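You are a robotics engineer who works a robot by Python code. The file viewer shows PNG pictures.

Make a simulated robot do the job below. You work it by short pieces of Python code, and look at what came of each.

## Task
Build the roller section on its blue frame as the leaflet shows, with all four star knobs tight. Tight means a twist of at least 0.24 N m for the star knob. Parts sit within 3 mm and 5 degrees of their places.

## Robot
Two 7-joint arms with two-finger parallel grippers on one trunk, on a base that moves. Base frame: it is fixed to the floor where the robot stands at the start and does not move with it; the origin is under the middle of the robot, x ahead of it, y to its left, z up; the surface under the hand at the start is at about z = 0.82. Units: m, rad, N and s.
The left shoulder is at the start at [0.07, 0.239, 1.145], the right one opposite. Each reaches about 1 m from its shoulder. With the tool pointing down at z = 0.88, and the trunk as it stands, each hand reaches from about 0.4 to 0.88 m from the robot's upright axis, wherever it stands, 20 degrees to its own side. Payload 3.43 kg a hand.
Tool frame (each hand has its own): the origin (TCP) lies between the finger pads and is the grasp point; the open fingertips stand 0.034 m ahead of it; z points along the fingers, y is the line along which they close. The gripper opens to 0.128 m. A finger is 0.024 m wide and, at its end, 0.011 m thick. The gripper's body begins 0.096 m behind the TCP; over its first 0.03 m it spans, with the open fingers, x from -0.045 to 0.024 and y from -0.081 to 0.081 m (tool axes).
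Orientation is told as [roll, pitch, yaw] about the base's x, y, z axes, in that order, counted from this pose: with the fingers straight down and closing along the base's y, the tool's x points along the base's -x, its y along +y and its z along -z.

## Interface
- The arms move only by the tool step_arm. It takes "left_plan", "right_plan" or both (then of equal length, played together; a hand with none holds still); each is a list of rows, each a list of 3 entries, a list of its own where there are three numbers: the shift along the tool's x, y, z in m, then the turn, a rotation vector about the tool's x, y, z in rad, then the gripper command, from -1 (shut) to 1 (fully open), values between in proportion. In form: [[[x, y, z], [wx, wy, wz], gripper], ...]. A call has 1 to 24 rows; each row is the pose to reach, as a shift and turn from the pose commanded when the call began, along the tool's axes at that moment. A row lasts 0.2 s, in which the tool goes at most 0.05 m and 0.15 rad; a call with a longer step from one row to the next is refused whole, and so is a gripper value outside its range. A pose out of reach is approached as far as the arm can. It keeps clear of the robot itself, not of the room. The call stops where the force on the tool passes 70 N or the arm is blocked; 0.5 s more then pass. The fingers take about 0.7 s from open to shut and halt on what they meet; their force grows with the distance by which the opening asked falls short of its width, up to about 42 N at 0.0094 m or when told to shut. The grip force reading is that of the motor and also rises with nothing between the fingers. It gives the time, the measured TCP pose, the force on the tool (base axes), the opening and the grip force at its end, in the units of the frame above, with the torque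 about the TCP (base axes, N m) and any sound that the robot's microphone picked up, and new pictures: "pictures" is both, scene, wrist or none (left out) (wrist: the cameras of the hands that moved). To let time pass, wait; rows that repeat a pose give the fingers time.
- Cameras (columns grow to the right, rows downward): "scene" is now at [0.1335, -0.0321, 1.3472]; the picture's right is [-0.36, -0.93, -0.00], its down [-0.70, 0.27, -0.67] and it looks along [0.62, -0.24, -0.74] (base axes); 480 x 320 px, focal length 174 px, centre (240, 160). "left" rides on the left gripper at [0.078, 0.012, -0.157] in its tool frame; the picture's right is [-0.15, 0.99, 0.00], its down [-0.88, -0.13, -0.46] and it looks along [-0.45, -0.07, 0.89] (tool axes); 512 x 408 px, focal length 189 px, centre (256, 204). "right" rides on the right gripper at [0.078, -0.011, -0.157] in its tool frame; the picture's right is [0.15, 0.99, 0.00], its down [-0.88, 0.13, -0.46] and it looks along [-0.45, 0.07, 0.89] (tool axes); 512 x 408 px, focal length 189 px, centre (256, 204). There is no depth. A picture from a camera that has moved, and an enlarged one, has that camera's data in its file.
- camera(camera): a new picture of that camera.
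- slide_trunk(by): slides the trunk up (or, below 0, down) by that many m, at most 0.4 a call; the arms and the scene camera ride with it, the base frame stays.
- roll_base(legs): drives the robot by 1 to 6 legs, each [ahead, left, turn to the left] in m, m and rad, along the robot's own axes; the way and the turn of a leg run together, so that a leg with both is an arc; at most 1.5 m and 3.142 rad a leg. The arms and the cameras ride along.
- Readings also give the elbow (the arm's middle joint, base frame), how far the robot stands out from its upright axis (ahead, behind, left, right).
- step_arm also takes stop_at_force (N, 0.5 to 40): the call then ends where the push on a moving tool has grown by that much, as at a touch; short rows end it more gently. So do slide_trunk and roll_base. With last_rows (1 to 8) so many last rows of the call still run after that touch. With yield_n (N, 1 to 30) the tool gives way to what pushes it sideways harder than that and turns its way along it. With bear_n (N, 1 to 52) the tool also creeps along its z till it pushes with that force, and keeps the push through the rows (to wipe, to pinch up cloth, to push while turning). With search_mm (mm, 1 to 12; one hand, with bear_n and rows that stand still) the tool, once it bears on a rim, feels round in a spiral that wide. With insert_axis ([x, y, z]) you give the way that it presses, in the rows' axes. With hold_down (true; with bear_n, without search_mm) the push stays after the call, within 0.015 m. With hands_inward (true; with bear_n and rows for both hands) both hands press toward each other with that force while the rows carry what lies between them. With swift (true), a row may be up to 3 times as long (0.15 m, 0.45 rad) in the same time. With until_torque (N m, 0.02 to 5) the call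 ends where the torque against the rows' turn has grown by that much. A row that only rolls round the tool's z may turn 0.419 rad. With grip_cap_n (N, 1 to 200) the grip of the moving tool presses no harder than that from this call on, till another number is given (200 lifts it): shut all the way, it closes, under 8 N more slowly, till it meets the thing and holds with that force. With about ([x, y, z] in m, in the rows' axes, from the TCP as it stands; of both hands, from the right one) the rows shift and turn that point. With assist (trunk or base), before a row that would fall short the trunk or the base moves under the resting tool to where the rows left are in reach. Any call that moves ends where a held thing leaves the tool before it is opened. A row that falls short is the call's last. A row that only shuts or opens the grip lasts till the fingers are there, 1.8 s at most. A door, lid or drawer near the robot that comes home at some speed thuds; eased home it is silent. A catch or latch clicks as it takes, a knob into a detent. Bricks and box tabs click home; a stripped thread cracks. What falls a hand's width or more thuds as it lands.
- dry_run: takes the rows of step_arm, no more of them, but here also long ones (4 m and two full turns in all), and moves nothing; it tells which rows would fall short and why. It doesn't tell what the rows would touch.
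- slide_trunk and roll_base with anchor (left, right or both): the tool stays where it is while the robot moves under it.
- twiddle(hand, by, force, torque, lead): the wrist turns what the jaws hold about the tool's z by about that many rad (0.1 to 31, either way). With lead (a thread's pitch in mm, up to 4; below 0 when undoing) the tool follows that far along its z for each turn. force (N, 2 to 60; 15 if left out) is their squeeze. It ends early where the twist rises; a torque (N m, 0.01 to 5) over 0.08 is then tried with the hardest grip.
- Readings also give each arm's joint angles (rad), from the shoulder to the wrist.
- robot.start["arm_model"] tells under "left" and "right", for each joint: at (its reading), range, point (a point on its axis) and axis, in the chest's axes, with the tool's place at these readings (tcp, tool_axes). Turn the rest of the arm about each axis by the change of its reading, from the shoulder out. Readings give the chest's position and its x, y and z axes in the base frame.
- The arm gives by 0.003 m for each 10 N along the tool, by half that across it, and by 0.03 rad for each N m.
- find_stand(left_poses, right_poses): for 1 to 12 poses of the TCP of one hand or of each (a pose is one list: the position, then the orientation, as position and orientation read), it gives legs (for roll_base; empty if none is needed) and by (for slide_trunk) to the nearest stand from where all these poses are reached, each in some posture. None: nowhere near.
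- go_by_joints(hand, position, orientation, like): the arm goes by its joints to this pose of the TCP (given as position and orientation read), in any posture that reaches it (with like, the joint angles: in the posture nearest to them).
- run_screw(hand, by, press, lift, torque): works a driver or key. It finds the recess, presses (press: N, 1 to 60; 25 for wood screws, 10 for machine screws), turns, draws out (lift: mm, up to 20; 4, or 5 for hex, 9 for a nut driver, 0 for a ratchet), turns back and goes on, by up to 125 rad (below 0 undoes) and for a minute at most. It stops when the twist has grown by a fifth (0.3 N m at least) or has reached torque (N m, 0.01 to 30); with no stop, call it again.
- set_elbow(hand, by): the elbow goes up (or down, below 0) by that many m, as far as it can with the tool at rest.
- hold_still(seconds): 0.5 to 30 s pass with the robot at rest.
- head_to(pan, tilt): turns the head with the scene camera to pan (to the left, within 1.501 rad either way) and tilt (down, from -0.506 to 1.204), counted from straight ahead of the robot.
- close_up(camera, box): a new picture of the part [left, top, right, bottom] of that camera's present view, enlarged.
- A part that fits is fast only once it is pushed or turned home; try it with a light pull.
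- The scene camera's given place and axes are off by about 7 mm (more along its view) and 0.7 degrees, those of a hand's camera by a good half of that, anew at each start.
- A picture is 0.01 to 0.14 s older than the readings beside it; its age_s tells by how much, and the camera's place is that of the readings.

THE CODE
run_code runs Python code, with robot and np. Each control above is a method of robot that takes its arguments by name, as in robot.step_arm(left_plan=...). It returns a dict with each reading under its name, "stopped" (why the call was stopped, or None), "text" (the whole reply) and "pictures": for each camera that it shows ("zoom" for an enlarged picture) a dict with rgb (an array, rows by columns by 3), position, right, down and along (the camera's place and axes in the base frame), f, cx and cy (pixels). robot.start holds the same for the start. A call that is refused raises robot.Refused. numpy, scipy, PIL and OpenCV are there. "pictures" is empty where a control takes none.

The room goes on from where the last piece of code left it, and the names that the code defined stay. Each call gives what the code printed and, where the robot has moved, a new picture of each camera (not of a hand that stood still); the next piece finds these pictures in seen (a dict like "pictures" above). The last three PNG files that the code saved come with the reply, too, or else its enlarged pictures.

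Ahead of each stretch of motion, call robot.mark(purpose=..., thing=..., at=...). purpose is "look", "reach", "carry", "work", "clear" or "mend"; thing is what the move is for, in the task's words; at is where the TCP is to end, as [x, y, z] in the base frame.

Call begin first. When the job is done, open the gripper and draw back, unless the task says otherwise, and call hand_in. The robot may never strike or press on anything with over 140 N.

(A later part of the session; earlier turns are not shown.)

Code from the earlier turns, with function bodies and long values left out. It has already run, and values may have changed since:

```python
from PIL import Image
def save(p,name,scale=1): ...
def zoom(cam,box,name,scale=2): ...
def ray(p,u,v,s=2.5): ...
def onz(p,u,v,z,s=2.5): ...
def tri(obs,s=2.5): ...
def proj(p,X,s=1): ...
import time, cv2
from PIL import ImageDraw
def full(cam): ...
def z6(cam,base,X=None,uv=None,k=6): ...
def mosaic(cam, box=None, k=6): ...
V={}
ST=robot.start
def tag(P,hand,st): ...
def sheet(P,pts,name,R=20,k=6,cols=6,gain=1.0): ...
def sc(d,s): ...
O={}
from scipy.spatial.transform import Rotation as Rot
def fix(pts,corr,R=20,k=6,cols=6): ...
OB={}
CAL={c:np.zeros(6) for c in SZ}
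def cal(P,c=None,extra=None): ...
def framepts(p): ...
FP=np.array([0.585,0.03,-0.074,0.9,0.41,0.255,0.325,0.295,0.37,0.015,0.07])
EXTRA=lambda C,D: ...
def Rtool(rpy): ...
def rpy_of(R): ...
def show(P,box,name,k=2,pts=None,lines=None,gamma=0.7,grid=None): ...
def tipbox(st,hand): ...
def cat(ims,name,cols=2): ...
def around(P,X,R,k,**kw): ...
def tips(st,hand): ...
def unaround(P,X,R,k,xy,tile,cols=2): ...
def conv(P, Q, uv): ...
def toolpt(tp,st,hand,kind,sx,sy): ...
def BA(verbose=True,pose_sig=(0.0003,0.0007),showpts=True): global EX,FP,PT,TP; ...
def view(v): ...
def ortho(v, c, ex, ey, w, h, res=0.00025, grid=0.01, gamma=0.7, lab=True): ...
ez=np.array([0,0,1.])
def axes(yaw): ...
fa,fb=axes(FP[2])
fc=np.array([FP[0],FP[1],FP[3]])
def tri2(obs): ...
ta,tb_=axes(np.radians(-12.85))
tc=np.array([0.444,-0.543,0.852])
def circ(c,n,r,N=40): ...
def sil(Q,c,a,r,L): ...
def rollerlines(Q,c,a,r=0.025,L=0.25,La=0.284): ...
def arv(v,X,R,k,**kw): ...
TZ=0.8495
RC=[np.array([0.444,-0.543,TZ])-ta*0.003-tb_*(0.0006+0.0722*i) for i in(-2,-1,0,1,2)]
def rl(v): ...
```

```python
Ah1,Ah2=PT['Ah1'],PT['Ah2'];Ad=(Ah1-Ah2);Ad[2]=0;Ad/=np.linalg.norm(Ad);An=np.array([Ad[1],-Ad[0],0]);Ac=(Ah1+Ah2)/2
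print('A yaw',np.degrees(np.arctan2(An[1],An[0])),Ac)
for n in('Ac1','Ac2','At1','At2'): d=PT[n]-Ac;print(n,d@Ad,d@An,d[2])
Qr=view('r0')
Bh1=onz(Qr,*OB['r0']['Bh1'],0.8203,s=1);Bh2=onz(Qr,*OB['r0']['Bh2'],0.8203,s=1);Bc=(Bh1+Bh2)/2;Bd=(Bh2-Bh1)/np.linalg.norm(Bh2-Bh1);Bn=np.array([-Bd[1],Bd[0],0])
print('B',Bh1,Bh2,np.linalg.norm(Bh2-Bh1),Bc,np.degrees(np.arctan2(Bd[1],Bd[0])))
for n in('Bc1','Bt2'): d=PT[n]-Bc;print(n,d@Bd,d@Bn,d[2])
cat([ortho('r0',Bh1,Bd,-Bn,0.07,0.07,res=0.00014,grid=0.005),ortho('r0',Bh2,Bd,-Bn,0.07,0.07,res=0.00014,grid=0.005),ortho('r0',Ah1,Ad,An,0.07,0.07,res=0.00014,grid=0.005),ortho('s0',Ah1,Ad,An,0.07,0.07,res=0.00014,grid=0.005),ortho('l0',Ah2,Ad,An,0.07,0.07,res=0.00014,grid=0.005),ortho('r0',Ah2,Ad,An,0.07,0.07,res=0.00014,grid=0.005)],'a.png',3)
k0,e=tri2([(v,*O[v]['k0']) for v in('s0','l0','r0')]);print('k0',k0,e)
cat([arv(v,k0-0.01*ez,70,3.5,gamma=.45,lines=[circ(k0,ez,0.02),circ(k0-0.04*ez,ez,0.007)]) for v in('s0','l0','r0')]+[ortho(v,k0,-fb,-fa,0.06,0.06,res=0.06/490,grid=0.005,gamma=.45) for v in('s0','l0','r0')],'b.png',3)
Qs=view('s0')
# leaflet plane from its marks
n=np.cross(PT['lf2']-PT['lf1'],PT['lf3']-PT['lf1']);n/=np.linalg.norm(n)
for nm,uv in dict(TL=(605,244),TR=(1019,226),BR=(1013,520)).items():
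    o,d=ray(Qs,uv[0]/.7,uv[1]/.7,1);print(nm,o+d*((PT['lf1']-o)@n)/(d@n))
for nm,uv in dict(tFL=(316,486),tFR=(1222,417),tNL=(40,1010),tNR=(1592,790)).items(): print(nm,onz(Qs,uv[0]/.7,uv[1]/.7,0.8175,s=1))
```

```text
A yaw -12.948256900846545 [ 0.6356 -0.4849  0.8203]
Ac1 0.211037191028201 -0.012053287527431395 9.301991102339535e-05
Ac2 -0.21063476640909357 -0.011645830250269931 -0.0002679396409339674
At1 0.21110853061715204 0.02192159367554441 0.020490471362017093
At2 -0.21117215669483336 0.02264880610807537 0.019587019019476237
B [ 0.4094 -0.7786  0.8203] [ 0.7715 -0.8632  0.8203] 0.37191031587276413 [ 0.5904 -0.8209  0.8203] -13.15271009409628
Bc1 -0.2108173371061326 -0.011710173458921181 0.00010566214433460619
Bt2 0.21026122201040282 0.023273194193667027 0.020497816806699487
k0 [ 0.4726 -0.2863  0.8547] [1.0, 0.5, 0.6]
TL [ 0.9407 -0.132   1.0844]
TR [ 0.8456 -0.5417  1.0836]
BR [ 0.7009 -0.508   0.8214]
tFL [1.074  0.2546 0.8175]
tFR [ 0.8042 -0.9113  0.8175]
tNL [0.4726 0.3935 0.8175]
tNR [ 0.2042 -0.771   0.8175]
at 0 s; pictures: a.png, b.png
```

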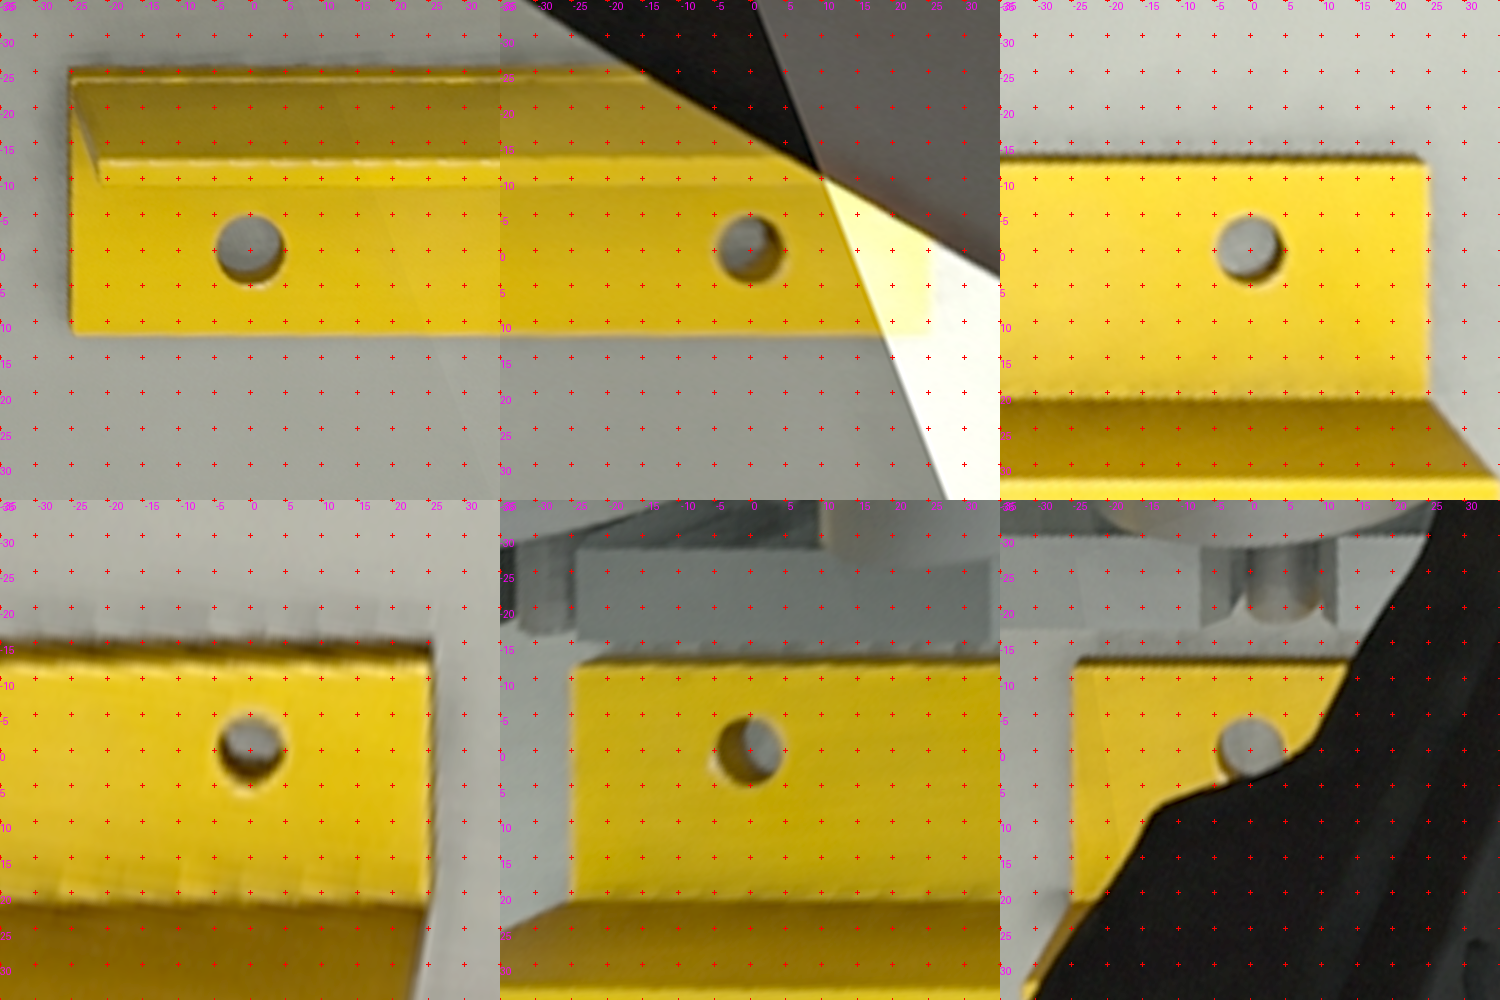

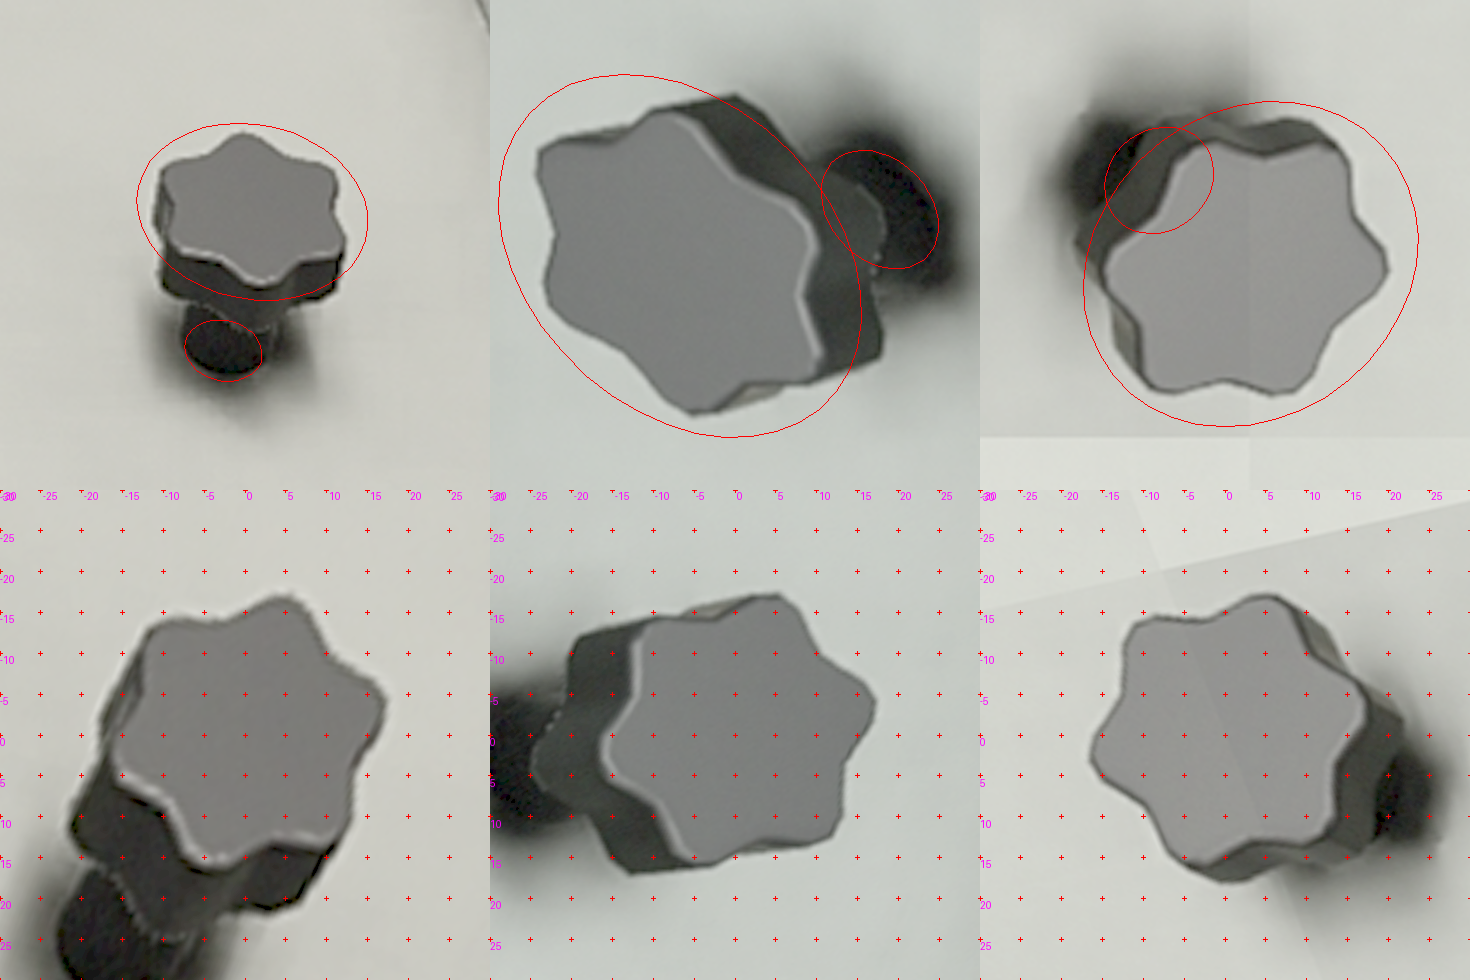

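```python
KZ=0.8547
K={'k0':k0}
for nm,uv in dict(k1=(372,521),k2=(484,509),k3=(397,472)).items():
    K[nm]=onz(Qs,uv[0]/.7,uv[1]/.7,KZ,s=1);print(nm,K[nm])
cat([ortho('s0',K[n],[0,-1,0],[-1,0,0],0.06,0.06,res=0.06/490,grid=0.005,gamma=.45) for n in('k1','k2','k3')],'a.png',3)
def pose(p,yawdeg): return [float(x) for x in p]+[0.,0.,float(np.radians((yawdeg+180)%360-180))]
fy=np.degrees(FP[2]);FD=framepts(FP)
SL=[fc+fb*0.0753*i+ez*(-0.015) for i in(-2,-1,0,1,2)]
def fs(name,**kw):
    r=robot.find_stand(**kw);print(name,'|',r['text'])
rp=[pose(c+0.02*ez,-12.85) for c in RC];sp=[pose(c+0.02*ez,fy) for c in SL]
fs('rollers',right_poses=rp+sp)
pA=pose(Ac+An*0.0225+0.042*ez,-103);pB=pose(Bc+Bn*0.0225+0.042*ez,-193);qN=pose(fc-fa*0.13+0.045*ez,fy-90);qF=pose(fc+fa*0.13+0.045*ez,fy-90)
fs('A',right_poses=[pA,qN]);fs('B',right_poses=[pB,qF]);fs('AB',right_poses=[pA,qN,pB,qF]);
fs('rollers+rails',right_poses=[rp[0],rp[4],sp[0],sp[4],pA,qN,pB,qF])
kl=[pose(K[n]+0.021*ez,0) for n in('k1','k2','k3')];st={n:pose(FD[n]+0.05*ez,0) for n in('sNL','sNR','sFL','sFR')}
print(st)
fs('knobs',left_poses=kl+[st['sNL'],st['sFL'],st['sFR']],right_poses=[pose(k0+0.021*ez,0),st['sNR']])
fs('all',left_poses=kl+[st['sNL'],st['sFL'],st['sFR']],right_poses=[rp[0],rp[4],sp[0],sp[4],pA,qN,pB,qF,st['sNR']])
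```

```text
k1 [0.9142 0.174  0.8547]
k2 [0.8932 0.0593 0.8547]
k3 [1.0045 0.1478 0.8547]
rollers | legs: [[0.0, 0.0, 0.262]]
by: 0.0
A | legs: [[0.075, 0.0, 0.0]]
by: 0.0
B | legs: [[0.15, -0.075, 0.0], [0.0, 0.0, 0.262]]
by: 0.0
AB | legs: [[0.15, -0.075, 0.0], [0.0, 0.0, 0.262]]
by: 0.0
rollers+rails | legs: [[0.225, -0.075, 0.0]]
by: 0.2
{'sNL': [0.4686010011673992, 0.2224244466607859, 0.9573709877033294, 0.0, 0.0, 0.0], 'sNR': [0.4383710936481108, -0.1481786571225364, 0.9573709877033294, 0.0, 0.0, 0.0], 'sFL': [0.7734131124914753, 0.19756107708287426, 0.9573709877033294, 0.0, 0.0, 0.0], 'sFR': [0.7431832049721868, -0.17304202670044802, 0.9573709877033294, 0.0, 0.0, 0.0]}
knobs | legs: [[0.15, -0.075, 0.0], [0.0, 0.0, -0.524]]
by: -0.2
all | legs: None
by: None
at 0 s; pictures: scene, a.png
```

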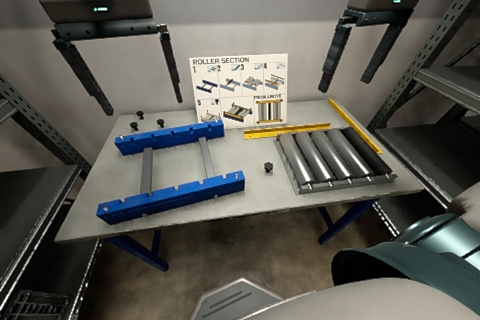

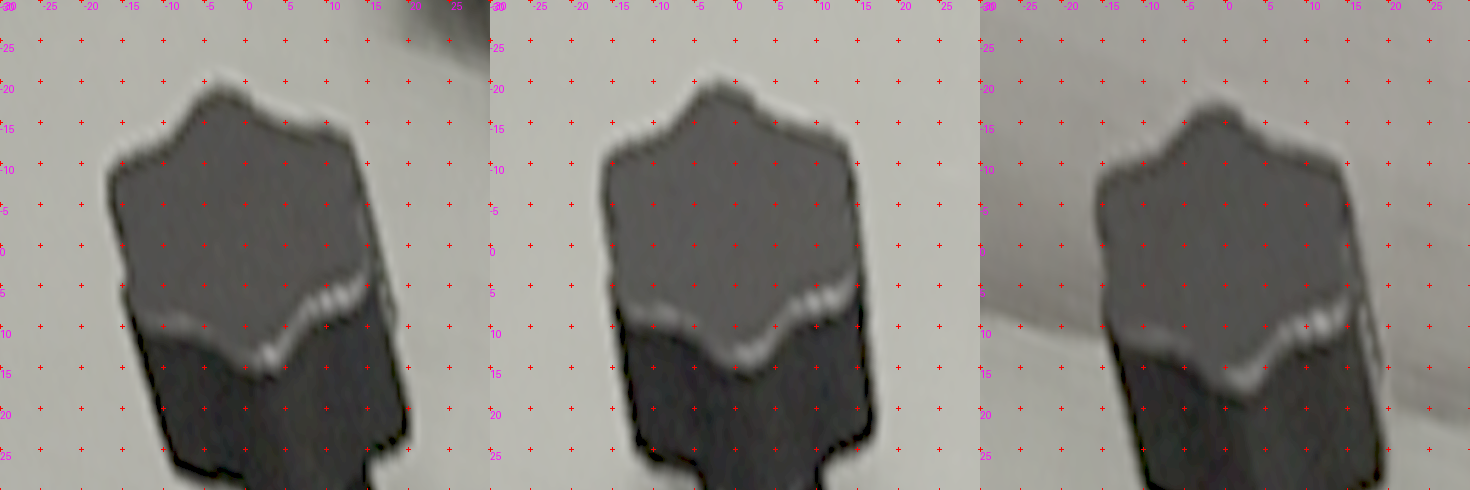

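```python
AM=ST['arm_model']
def rv(a,t):
    K_=np.array([[0,-a[2],a[1]],[a[2],0,-a[0]],[-a[1],a[0],0]]);return np.eye(3)+np.sin(t)*K_+(1-np.cos(t))*K_@K_
KM={h:dict(at=np.array(AM[h]['at']),rg=np.array(AM[h]['range']),pt=np.array(AM[h]['point']),ax=np.array([np.array(a)/np.linalg.norm(a) for a in AM[h]['axis']]),tcp=np.array(AM[h]['tcp']),R=np.array(AM[h]['tool_axes']).T) for h in('left','right')}
def fk(h,q,jac=False):
    m=KM[h];R=np.eye(3);t=np.zeros(3);Ps=[];As=[]
    for i in range(7):
        p=R@m['pt'][i]+t;a=R@m['ax'][i];Ps.append(p);As.append(a)
        Ri=rv(a,q[i]-m['at'][i]);R=Ri@R;t=Ri@(t-p)+p
    p=R@m['tcp']+t;Rt=R@m['R'];Ps=np.array(Ps);As=np.array(As)
    if jac: return p,Rt,np.vstack([np.cross(As,p-Ps).T,As.T]),Ps
    return p,Rt,Ps
def chest(x,y,th,dz=0):
    Rz=rv([0,0,1],th);return np.array([x,y,1.1449+dz])+Rz@np.array([0.0021,-0.0016,0]),Rz@np.array([[1.0,0.0,-0.0034],[0.0,1.0,0.0015],[0.0034,-0.0015,1.0]]).T
def ik(h,p,R,q0,ch,it=150,center=0.3):
    c,Rc=ch;p=Rc.T@(np.array(p)-c);R=Rc.T@R;q=np.array(q0,float);rg=KM[h]['rg'];mid=rg.mean(1);hw=(rg[:,1]-rg[:,0])/2
    for _ in range(it):
        pp,RR,J,Ps=fk(h,q,True);e=np.concatenate([p-pp,0.3*Rot.from_matrix(R@RR.T).as_rotvec()]);J=J.copy();J[3:]*=0.3
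        Ji=J.T@np.linalg.inv(J@J.T+1e-4*np.eye(6));g=-((q-mid)/hw)**7
        dq=Ji@e+(np.eye(7)-np.linalg.pinv(J)@J)@g*center*(1 if _<it-15 else 0);dq*=min(1,0.25/np.abs(dq).max());q=np.clip(q+dq,rg[:,0],rg[:,1])
        if np.abs(dq).max()<1e-4 and np.linalg.norm(e)<1e-4: break
    return q,np.linalg.norm(e),np.minimum(q-rg[:,0],rg[:,1]-q),c+Rc@Ps[3]
def Ry(deg): return Rtool([0,0,np.radians(deg)])
def test(h,poses,stand,q0=None):
    q=KM[h]['at'] if q0 is None else q0;ch=chest(*stand)
    for nm,p,y in poses:
        q,e,m,el=ik(h,p,Ry(y),q,ch);print(f'{nm:6s}',q.round(2),'err %.3f'%e,'margin %.2f j%d'%(m.min(),m.argmin()+1),'elbow',el.round(2))
RP=[('black',RC[4]+.02*ez,-12.85),('mid',SL[2]+.02*ez,fy),('r0',RC[0]+.02*ez,-12.85),('sl4',SL[4]+.02*ez,fy),('sl0',SL[0]+.02*ez,fy),('A',pA[:3],-103),('N',qN[:3],fy-90),('B',pB[:3],-193),('F',qF[:3],fy-90)]
for stand in[(0,0,0,0),(0.08,-0.07,0,0),(0.1,-0.12,0,0),(0.1,-0.1,0.2,0)]:
    print(stand);test('right',RP,stand)
V['floor']=mosaic('scene',[60,190,420,320],k=3);save(V['floor'],'a.png',1.3)
```

```text
(0, 0, 0, 0)
black  [ 0.37  1.69 -0.61  1.69 -1.48  1.32 -2.87] err 0.000 margin 0.13 j7 elbow [ 0.08 -0.67  1.19]
mid    [ 1.68  0.19 -1.76  1.54 -1.46  1.41 -1.74] err 0.000 margin 0.59 j2 elbow [ 0.49 -0.29  1.18]
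r0     [ 1.53  1.26 -1.63  2.12 -1.64  1.49 -2.05] err 0.000 margin 0.39 j4 elbow [ 0.23 -0.64  1.14]
sl4    [ 1.63 -0.17 -1.71  1.1  -1.45  1.46 -1.8 ] err 0.000 margin 0.23 j2 elbow [ 0.48 -0.13  1.17]
sl0    [ 1.68  0.53 -1.76  1.78 -1.51  1.42 -1.83] err 0.000 margin 0.59 j6 elbow [ 0.45 -0.43  1.18]
A      [ 1.55  0.98 -1.67  1.34 -1.55  1.45 -0.98] err 0.000 margin 0.55 j6 elbow [ 0.33 -0.58  1.14]
N      [ 1.8   0.21 -1.75  1.94 -1.41  1.37  0.2 ] err 0.000 margin 0.58 j4 elbow [ 0.48 -0.3   1.24]
B      [ 1.48  0.89 -1.53  0.18 -1.55  1.5  -0.48] err 0.002 margin 0.15 j4 elbow [ 0.36 -0.55  1.12]
F      [ 1.69  0.04 -1.75  0.93 -1.38  1.5  -0.61] err 0.000 margin 0.44 j2 elbow [ 0.5  -0.22  1.19]
(0.08, -0.07, 0, 0)
black  [ 0.66  1.87 -1.02  2.06 -1.51  1.17 -2.67] err 0.000 margin 0.33 j7 elbow [ 0.1  -0.73  1.24]
mid    [ 1.69  0.07 -1.75  1.67 -1.46  1.39 -1.48] err 0.000 margin 0.47 j2 elbow [ 0.58 -0.31  1.19]
r0     [ 1.52  1.23 -1.65  2.43 -1.68  1.5  -1.72] err 0.000 margin 0.09 j4 elbow [ 0.32 -0.7   1.13]
sl4    [ 1.63 -0.29 -1.69  1.18 -1.47  1.47 -1.6 ] err 0.000 margin 0.11 j2 elbow [ 0.55 -0.15  1.16]
sl0    [ 1.7   0.42 -1.77  1.97 -1.52  1.39 -1.52] err 0.000 margin 0.54 j4 elbow [ 0.55 -0.46  1.19]
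A      [ 1.55  1.09 -1.67  1.76 -1.6   1.46 -0.67] err 0.000 margin 0.55 j6 elbow [ 0.38 -0.67  1.14]
N      [ 1.82  0.01 -1.72  1.99 -1.4   1.34  0.45] err 0.000 margin 0.41 j2 elbow [ 0.57 -0.28  1.25]
B      [ 1.44  1.36 -1.53  1.23 -1.57  1.47  0.09] err 0.000 margin 0.53 j6 elbow [ 0.27 -0.72  1.13]
F      [ 1.72  0.01 -1.75  1.2  -1.36  1.46 -0.33] err 0.000 margin 0.41 j2 elbow [ 0.57 -0.28  1.2 ]
(0.1, -0.12, 0, 0)
black  [ 0.51  1.93 -0.93  2.22 -1.54  1.07 -2.52] err 0.000 margin 0.29 j4 elbow [ 0.12 -0.77  1.27]
mid    [ 1.69 -0.04 -1.74  1.6  -1.46  1.39 -1.43] err 0.000 margin 0.36 j2 elbow [ 0.59 -0.31  1.19]
r0     [ 1.55  1.11 -1.7   2.51 -1.7   1.49 -1.5 ] err 0.001 margin 0.00 j4 elbow [ 0.39 -0.73  1.14]
sl4    [ 1.6  -0.4  -1.66  1.04 -1.49  1.5  -1.61] err 0.014 margin 0.00 j2 elbow [ 0.55 -0.16  1.16]
sl0    [ 1.71  0.31 -1.77  1.96 -1.51  1.38 -1.42] err 0.000 margin 0.55 j4 elbow [ 0.58 -0.46  1.2 ]
A      [ 1.56  1.05 -1.68  1.88 -1.61  1.45 -0.51] err 0.000 margin 0.55 j6 elbow [ 0.41 -0.72  1.14]
N      [ 1.81 -0.11 -1.7   1.91 -1.39  1.35  0.49] err 0.000 margin 0.29 j2 elbow [ 0.58 -0.28  1.24]
B      [ 1.39  1.43 -1.49  1.47 -1.59  1.47  0.26] err 0.000 margin 0.53 j6 elbow [ 0.26 -0.78  1.13]
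F      [ 1.72 -0.09 -1.74  1.15 -1.37  1.47 -0.27] err 0.000 margin 0.31 j2 elbow [ 0.59 -0.29  1.2 ]
(0.1, -0.1, 0.2, 0)
black  [ 1.    2.17 -1.47  2.2  -1.53  1.07 -2.68] err 0.000 margin 0.31 j4 elbow [ 0.11 -0.72  1.26]
mid    [ 1.7   0.24 -1.76  1.83 -1.49  1.38 -1.29] err 0.000 margin 0.63 j6 elbow [ 0.64 -0.31  1.19]
r0     [ 1.28  1.49 -1.44  2.51 -1.72  1.51 -1.58] err 0.052 margin 0.00 j4 elbow [ 0.36 -0.72  1.13]
sl4    [ 1.66 -0.11 -1.73  1.36 -1.45  1.43 -1.41] err 0.000 margin 0.29 j2 elbow [ 0.61 -0.16  1.18]
sl0    [ 1.7   0.6  -1.77  2.16 -1.55  1.41 -1.31] err 0.000 margin 0.36 j4 elbow [ 0.62 -0.46  1.19]
A      [ 1.41  1.39 -1.52  1.99 -1.64  1.48 -0.54] err 0.000 margin 0.52 j4 elbow [ 0.4  -0.71  1.13]
N      [ 1.82  0.12 -1.73  2.1  -1.42  1.33  0.65] err 0.000 margin 0.41 j4 elbow [ 0.63 -0.26  1.25]
B      [ 0.97  1.74 -1.24  1.47 -1.45  1.32  0.16] err 0.000 margin 0.69 j6 elbow [ 0.27 -0.75  1.18]
F      [ 1.74  0.24 -1.77  1.44 -1.38  1.44 -0.11] err 0.000 margin 0.57 j6 elbow [ 0.64 -0.31  1.21]
at 0 s; pictures: a.png
```

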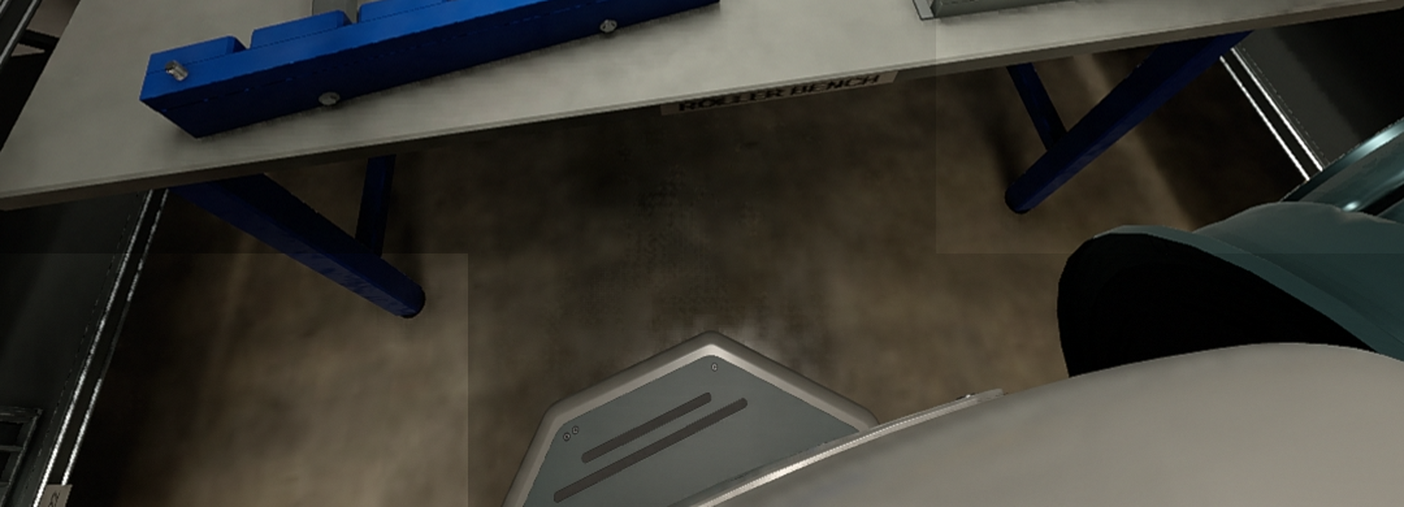

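```python
for n,c in(('sw','scene'),('lw','left'),('rw','right')):
    V[n]=mosaic(c,None,k=3)
for n,f in(('sw','a.png'),('lw','b.png'),('rw','c.png')):
    show(V[n],[0,0,V[n]['rgb'].shape[1],V[n]['rgb'].shape[0]],f,k=1,gamma=0.6)
```

```text
at 0 s; pictures: a.png, b.png, c.png
```

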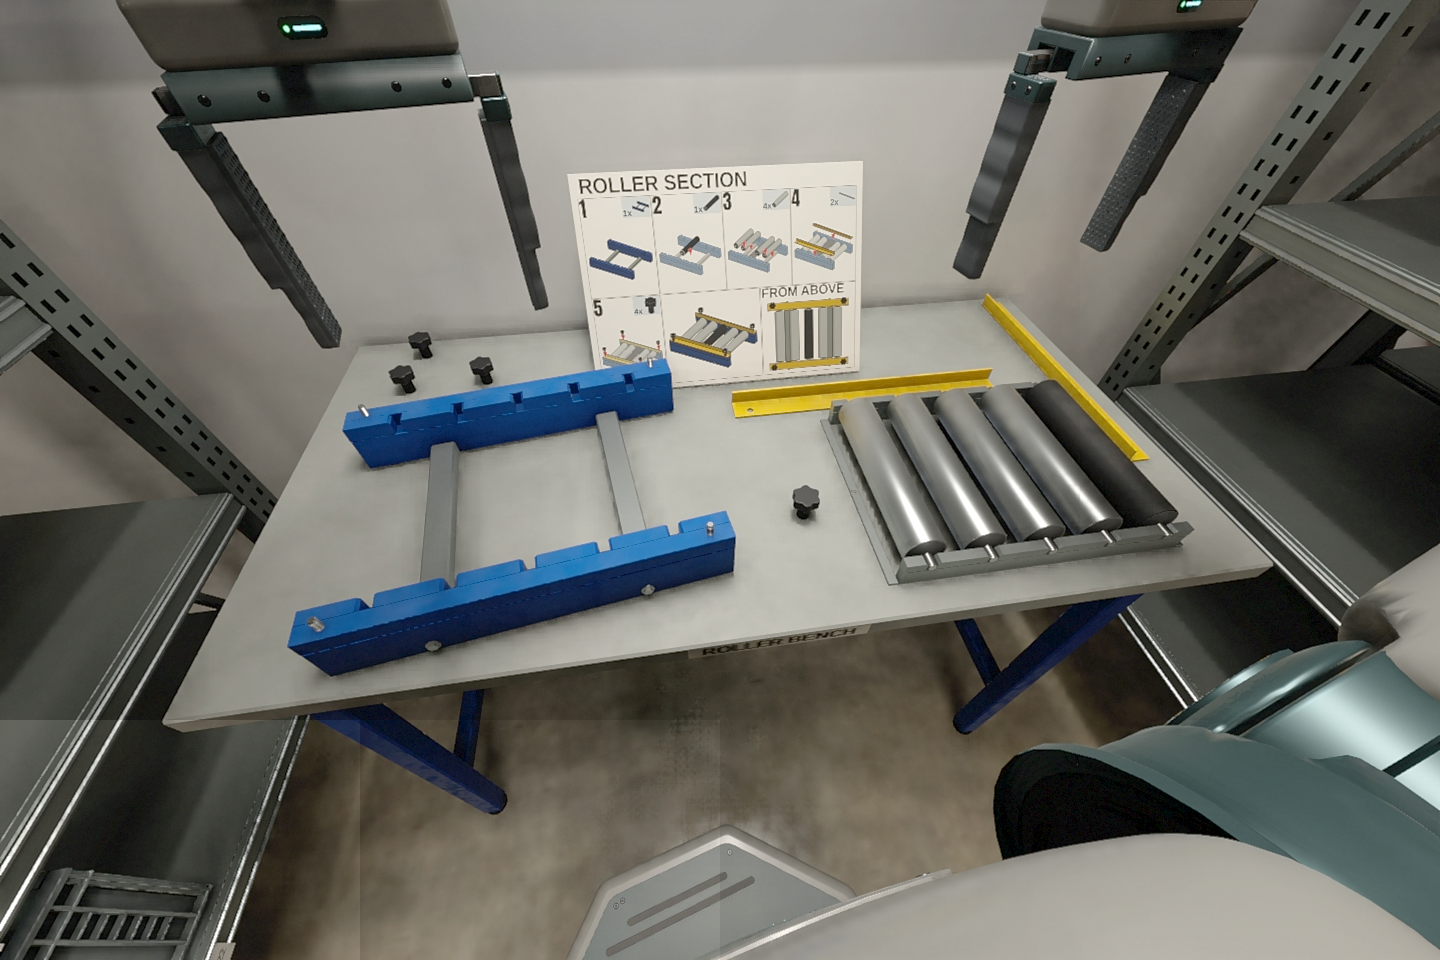

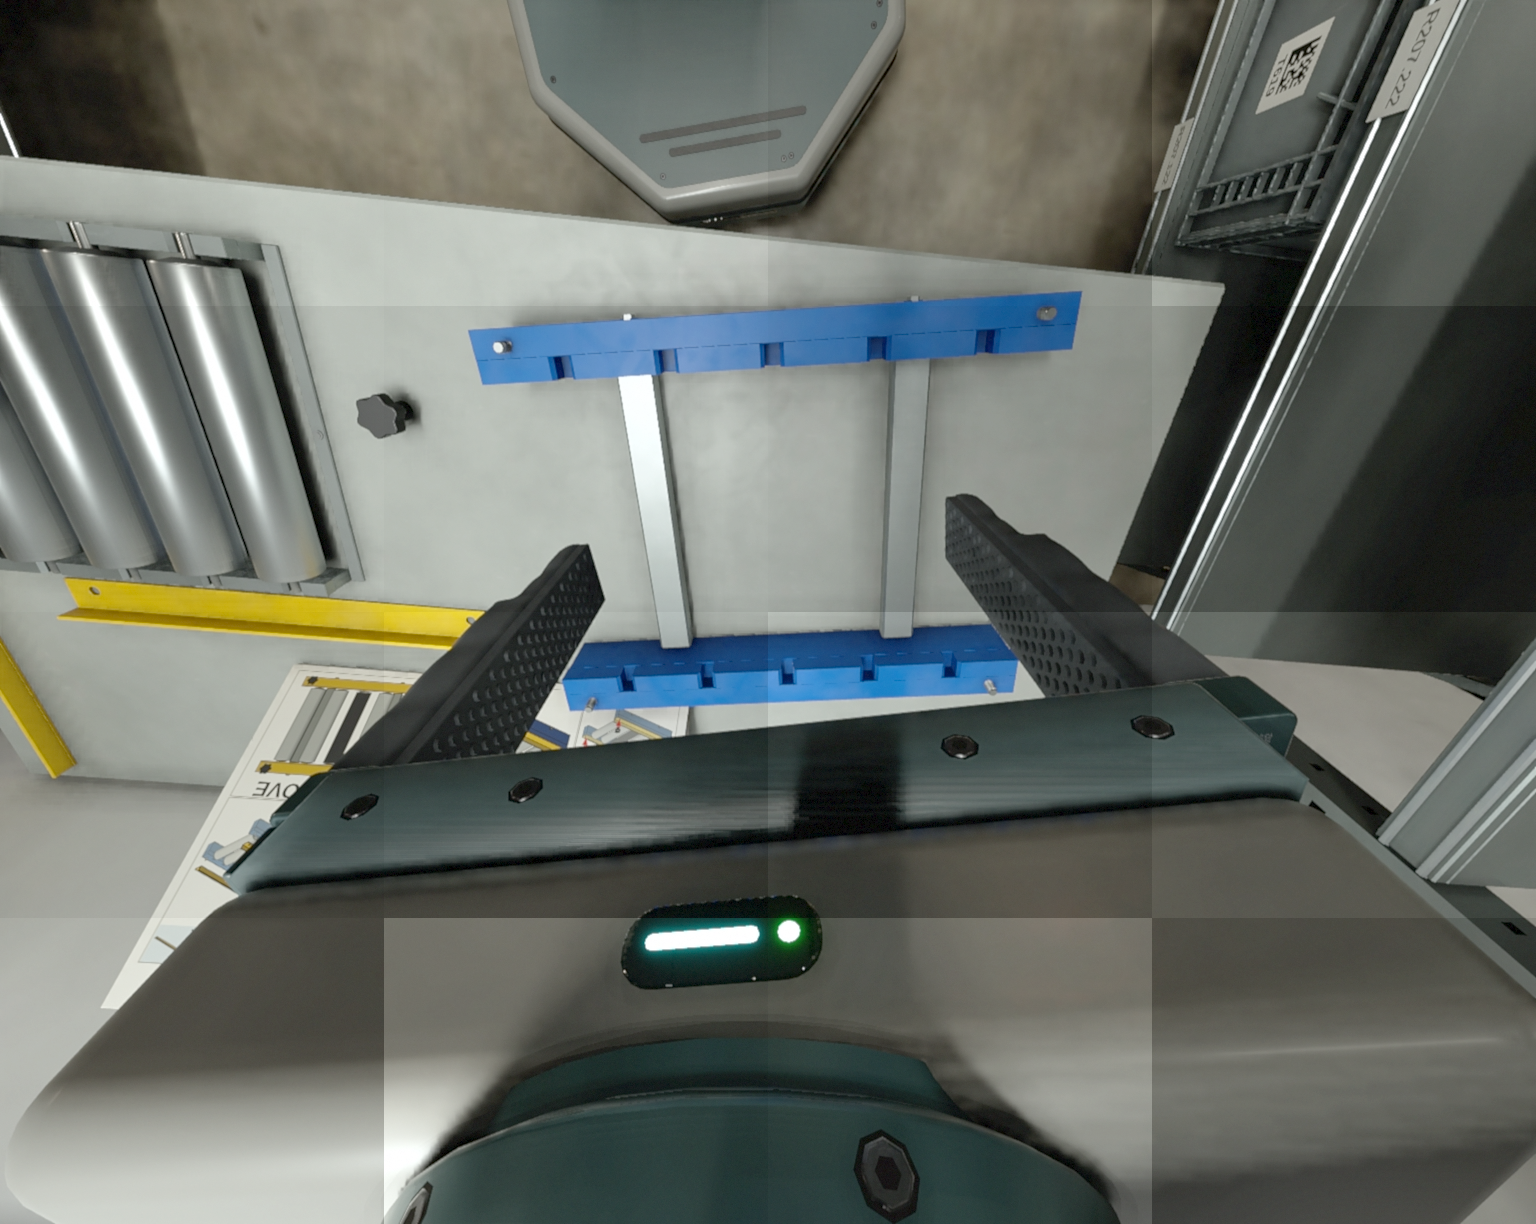

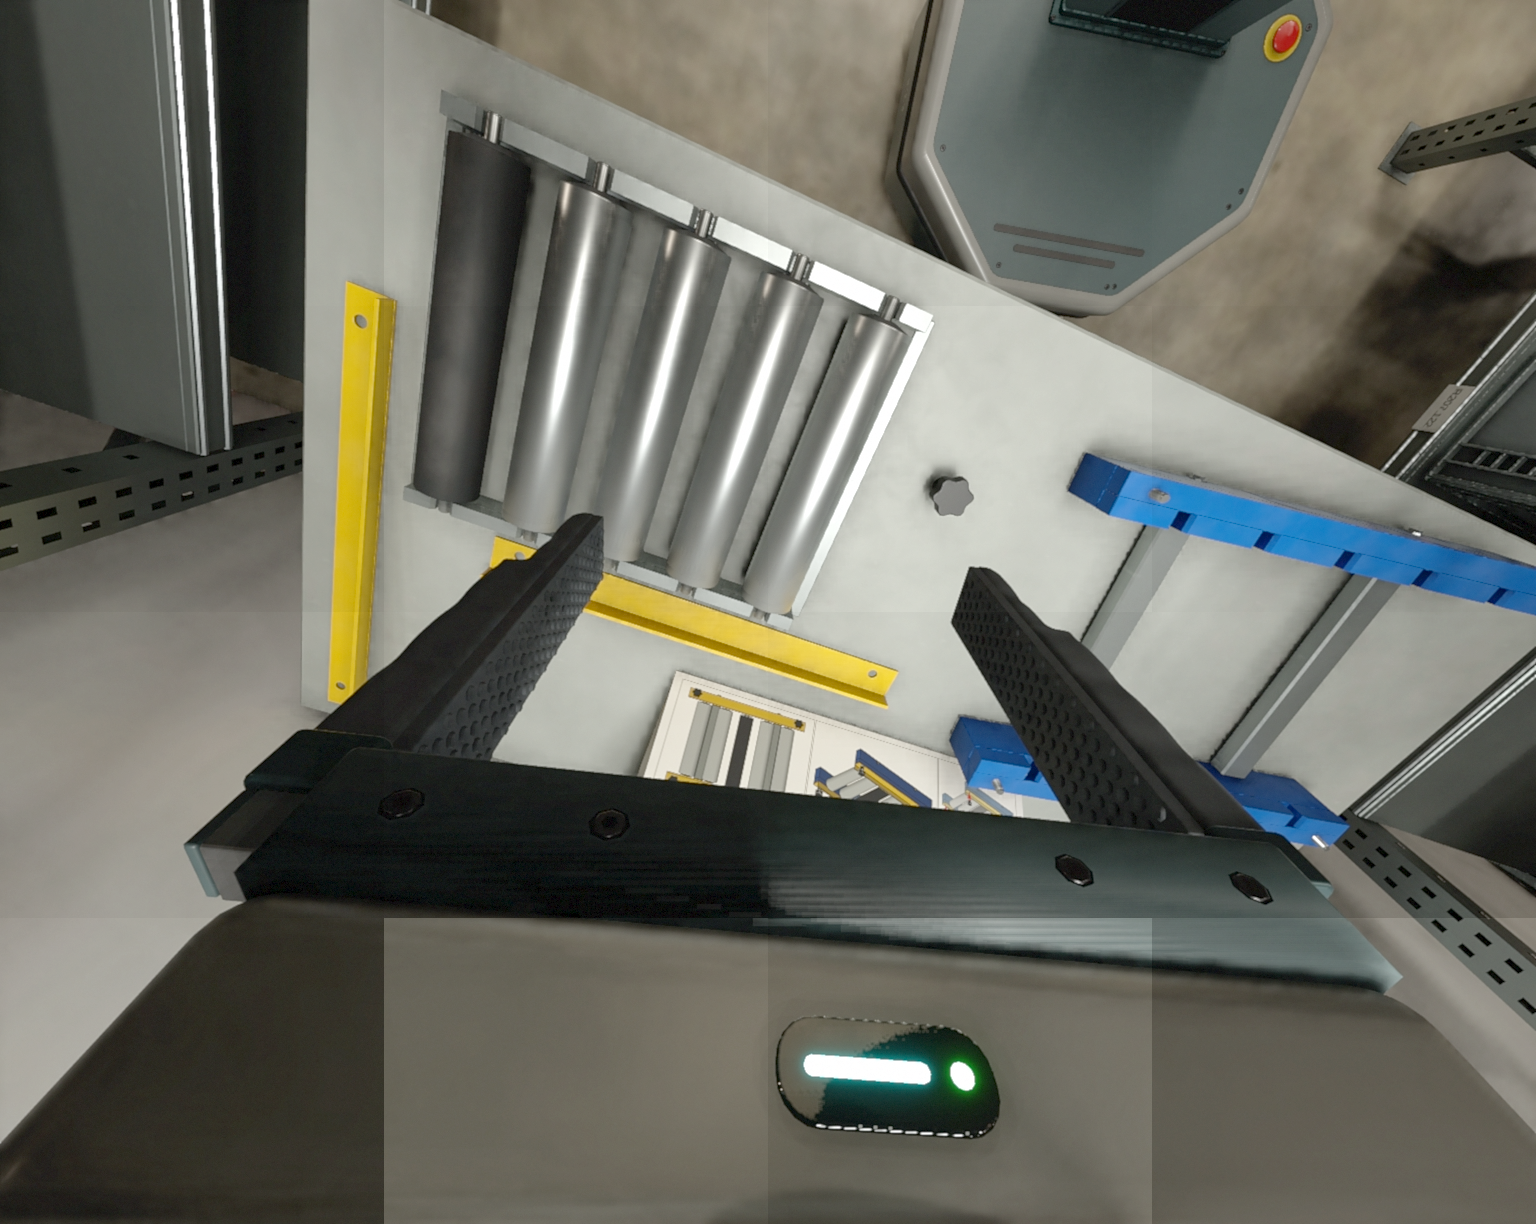

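```python
print('left shelf corner',*tri2([('sw',232,494),('rw',1350,812)]))
print('left upper',*tri2([('sw',50,328),('lw',1418,872)]))
print('right shelf corner',*tri2([('sw',1127,388),('rw',205,453)]))
print('left upright foot',onz(view('rw'),1398,160,0,s=1))
print('legs',onz(view('sw'),498,808,0,s=1),onz(view('sw'),962,728,0,s=1))
print('base front',onz(view('lw'),668,222,0.2,s=1),onz(view('lw'),803,205,0.2,s=1))
NOW=dict(ST)
def upd(r):
    global NOW
    NOW={**NOW,**{k:v for k,v in r.items() if k not in('pictures',)}};return r
def cur(h): return np.array(NOW[h+'_position']),Rtool(NOW[h+'_orientation'])
def g_of(gap): return float(np.clip(gap/0.128*2-1,-1,1))
def rows_of(h,poses,start=None):
    p0,Rm=cur(h) if start is None else start
    out=[];prev=np.zeros(3)
    for p,R,g in poses:
        w=Rot.from_matrix(Rm.T@R).as_rotvec();a=np.linalg.norm(w)
        if a>1e-6:
            w2=w*(a-2*np.pi)/a
            if np.linalg.norm(w2-prev)<np.linalg.norm(w-prev): w=w2
        prev=w
        out.append([[float(x) for x in Rm.T@(np.array(p)-p0)],[float(x) for x in w],float(g)])
    return out
def dry(h,lst):
    r=robot.dry_run(**{h+'_plan':rows_of(h,[(p,Ry(y),0) for p,y in lst])});print(r['text'])
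dry('right',[(RC[4]+.12*ez,-12.85),(RC[4]+.02*ez,-12.85),(RC[4]+.12*ez,-12.85),(RC[0]+.12*ez,-12.85),(RC[0]+.02*ez,-12.85),(RC[0]+.12*ez,-12.85),(SL[0]+.1*ez,fy),(SL[0]+.02*ez,fy)])
```

```text
left shelf corner [0.8658 0.4539 0.7394] [1.6, 1.6]
left upper [0.9045 0.4885 1.0151] [11.5, 11.5]
right shelf corner [ 0.5548 -0.9885  0.7582] [0.2, 0.2]
left upright foot [-0.0661  0.6712  0.    ]
legs [0.5156 0.3304 0.    ] [ 0.2755 -0.7327  0.    ]
base front [ 0.2821 -0.1115  0.2   ] [0.2897 0.1127 0.2   ]
every row is in reach
at 0 s; pictures: scene
```

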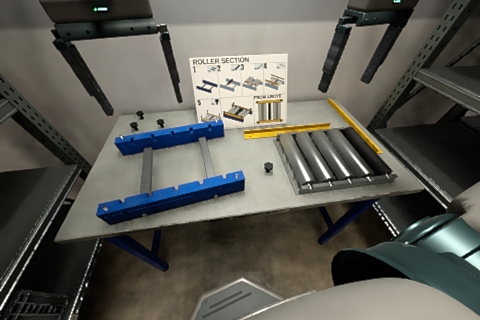

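```python
def tt(p): return np.array([p@ta,p@tb_,p[2]]).round(3)
for uv in[(235,357),(300,381)]: print('floor/wall',tt(onz(view('rw'),*uv,0,s=1)))
for uv in[(1122,564),(1165,577)]: print('floor/wall L',tt(onz(view('lw'),*uv,0,s=1)))
print('k3',tt(K['k3']),'k1',tt(K['k1']),'table back',tt(np.array([1.074,0.2546,0.8175])),'leaf top',tt(np.array([0.9407,-0.132,1.0844])))
def onvert(Q,uv,xy):
    o,d=ray(Q,*uv,1);t=((np.array(xy)-o[:2])@d[:2])/(d[:2]@d[:2]);return o+t*d
print('R upper shelf',onvert(view('sw'),(1257,208),(0.555,-0.9885)),onvert(view('sw'),(1245,238),(0.555,-0.9885)))
print('L upper shelf',onvert(view('sw'),(15,298),(0.866,0.454)),onvert(view('sw'),(50,328),(0.866,0.454)))
show(V['rw'],[100,250,420,760],'a.png',k=2,gamma=.4)
show(V['lw'],[1050,480,1300,720],'b.png',k=3,gamma=.4)
```

```text
floor/wall [ 0.927 -1.396  0.   ]
floor/wall [ 0.928 -1.267  0.   ]
floor/wall L [0.898 1.069 0.   ]
floor/wall L [0.923 1.192 0.   ]
k3 [0.946 0.367 0.855] k1 [0.853 0.373 0.855] table back [0.99  0.487 0.818] leaf top [0.946 0.081 1.084]
R upper shelf [ 0.5582 -0.9871  1.0625] [ 0.5489 -0.9911  1.0255]
L upper shelf [0.8645 0.4562 1.059 ] [0.8653 0.455  1.0231]
at 0 s; pictures: a.png, b.png
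```

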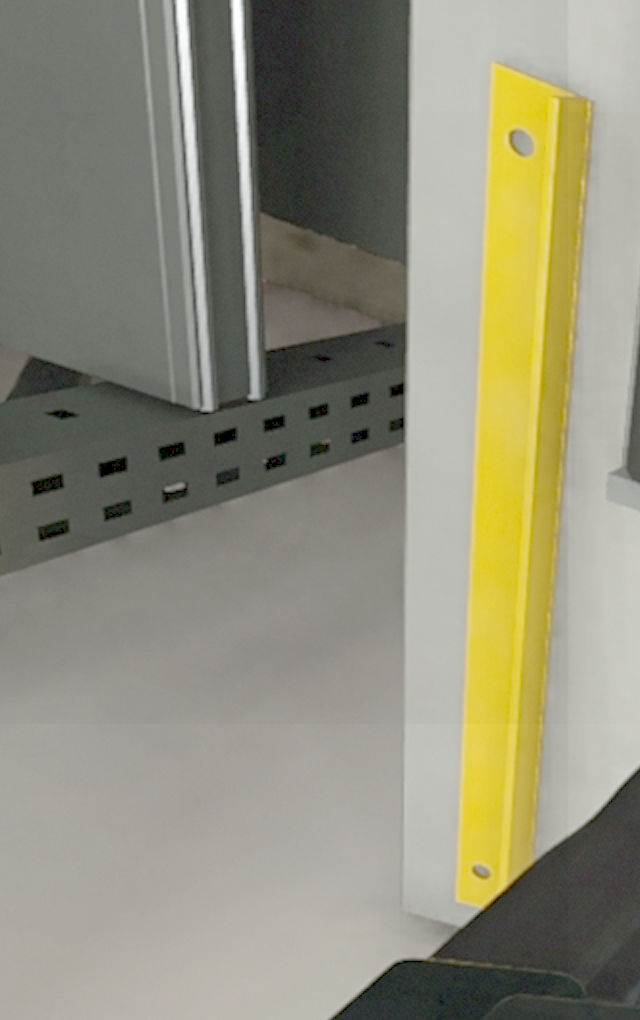

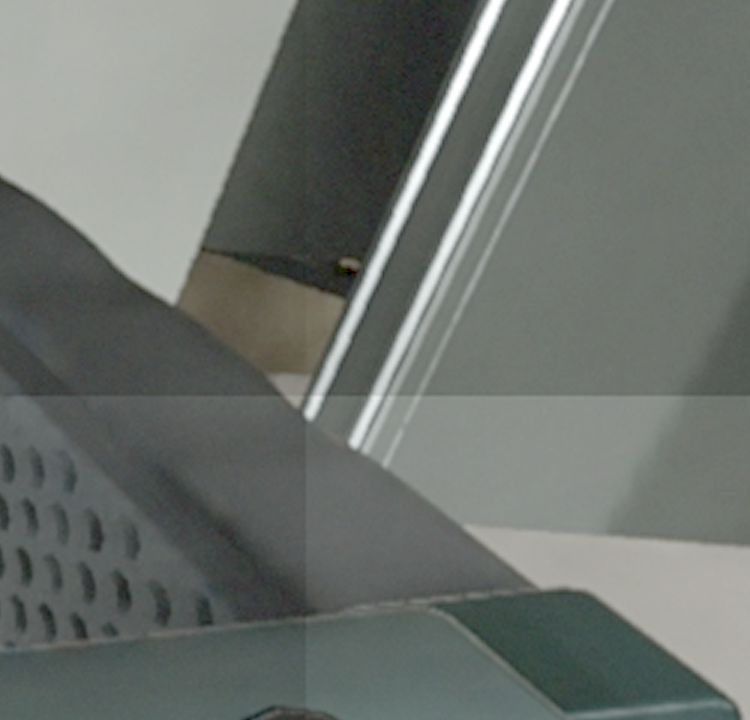

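```python
for uv in[(100+268/2,250+281/2),(100+380/2,250+320/2)]: print('floor/wall',tt(onz(view('rw'),*uv,0,s=1)))
print(tt(onz(view('lw'),1050+290/3,480+374/3,0,s=1)))
def dry2(L,R_):
    r=robot.dry_run(left_plan=rows_of('left',[(p,Ry(y),0) for p,y in L]),right_plan=rows_of('right',[(p,Ry(y),0) for p,y in R_]));print(r['text'])
# emulate stands by moving the targets
def rel(p,y,stand):
    x0,y0,th=stand;Rz=rv([0,0,1],-th);q=Rz@(np.array(p)-[x0,y0,0]);return q+[0.0019,-0.0005,0],y-np.degrees(th)
for stand in[(0,0,0),(0.04,-0.05,0),(0.06,-0.07,0),(0.06,-0.09,0.1)]:
    print('==',stand)
    park=rel((0.72,0.33,1.12),0,stand)
    for seq in([(RC[4]+.12*ez,-12.85),(RC[4]+.02*ez,-12.85),(RC[4]+.12*ez,-12.85),(RC[0]+.12*ez,-12.85),(RC[0]+.02*ez,-12.85),(RC[0]+.12*ez,-12.85),(SL[4]+.1*ez,fy),(SL[4]+.02*ez,fy)],
               [(np.array(pA[:3])+.1*ez,-103),(pA[:3],-103),(np.array(pA[:3])+.13*ez,-103),(np.array(qN[:3])+.05*ez,fy-90),(qN[:3],fy-90)],
               [(np.array([.5,-.5,1.0]),-103),(np.array(pB[:3])+.1*ez,-193),(pB[:3],-193),(np.array(pB[:3])+.13*ez,-193),(np.array([.5,-.5,1.0]),-130),(np.array(qF[:3])+.05*ez,fy-90),(qF[:3],fy-90)]):
        dry2([park]*len(seq),[rel(p,y,stand) for p,y in seq])
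```

```text
floor/wall [ 1.    -1.401  0.   ]
floor/wall [ 1.    -1.287  0.   ]
[1.003 1.176 0.   ]
== (0, 0, 0)
every row is in reach
right hand would fall short: row 4, 5 (row 4: joint 1, 2 at its end (1 is at the shoulder); short by 0.184 m and 0.052 rad; the last pose is in reach with the trunk moved by 0.05 m; with assist the robot looks for a place from which the rows are in reach)
right hand would fall short: row 2, 3, 4, 6, 7 (row 2: joint 1 at its end (1 is at the shoulder); short by 0.01 m and 0.035 rad; another posture of the arm reaches the last pose; with assist the robot looks for a place from which the rows are in reach)
== (0.04, -0.05, 0)
every row is in reach
right hand would fall short: row 4, 5 (row 4: joint 1, 2 at its end (1 is at the shoulder); short by 0.228 m and 0.07 rad; another posture of the arm reaches the last pose; with assist the robot looks for a place from which the rows are in reach)
right hand would fall short: row 6, 7 (row 6: joint 1, 2 at its end (1 is at the shoulder); short by 0.252 m and 0.279 rad; another posture of the arm reaches the last pose; with assist the robot looks for a place from which the rows are in reach)
== (0.06, -0.07, 0)
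every row is in reach
right hand would fall short: row 4, 5 (row 4: joint 1, 2 at its end (1 is at the shoulder); short by 0.244 m and 0.052 rad; another posture of the arm reaches the last pose; with assist the robot looks for a place from which the rows are in reach)
right hand would fall short: row 6, 7 (row 6: joint 1, 2 at its end (1 is at the shoulder); short by 0.26 m and 0.279 rad; another posture of the arm reaches the last pose; with assist the robot looks for a place from which the rows are in reach)
== (0.06, -0.09, 0.1)
every row is in reach
right hand would fall short: row 4, 5 (row 4: joint 1, 2 at its end (1 is at the shoulder); short by 0.211 m and 0.052 rad; another posture of the arm reaches the last pose; with assist the robot looks for a place from which the rows are in reach)
right hand would fall short: row 6, 7 (row 6: joint 1, 2 at its end (1 is at the shoulder); short by 0.222 m and 0.244 rad; another posture of the arm reaches the last pose; with assist the robot looks for a place from which the rows are in reach)
at 0 s; pictures: scene
```

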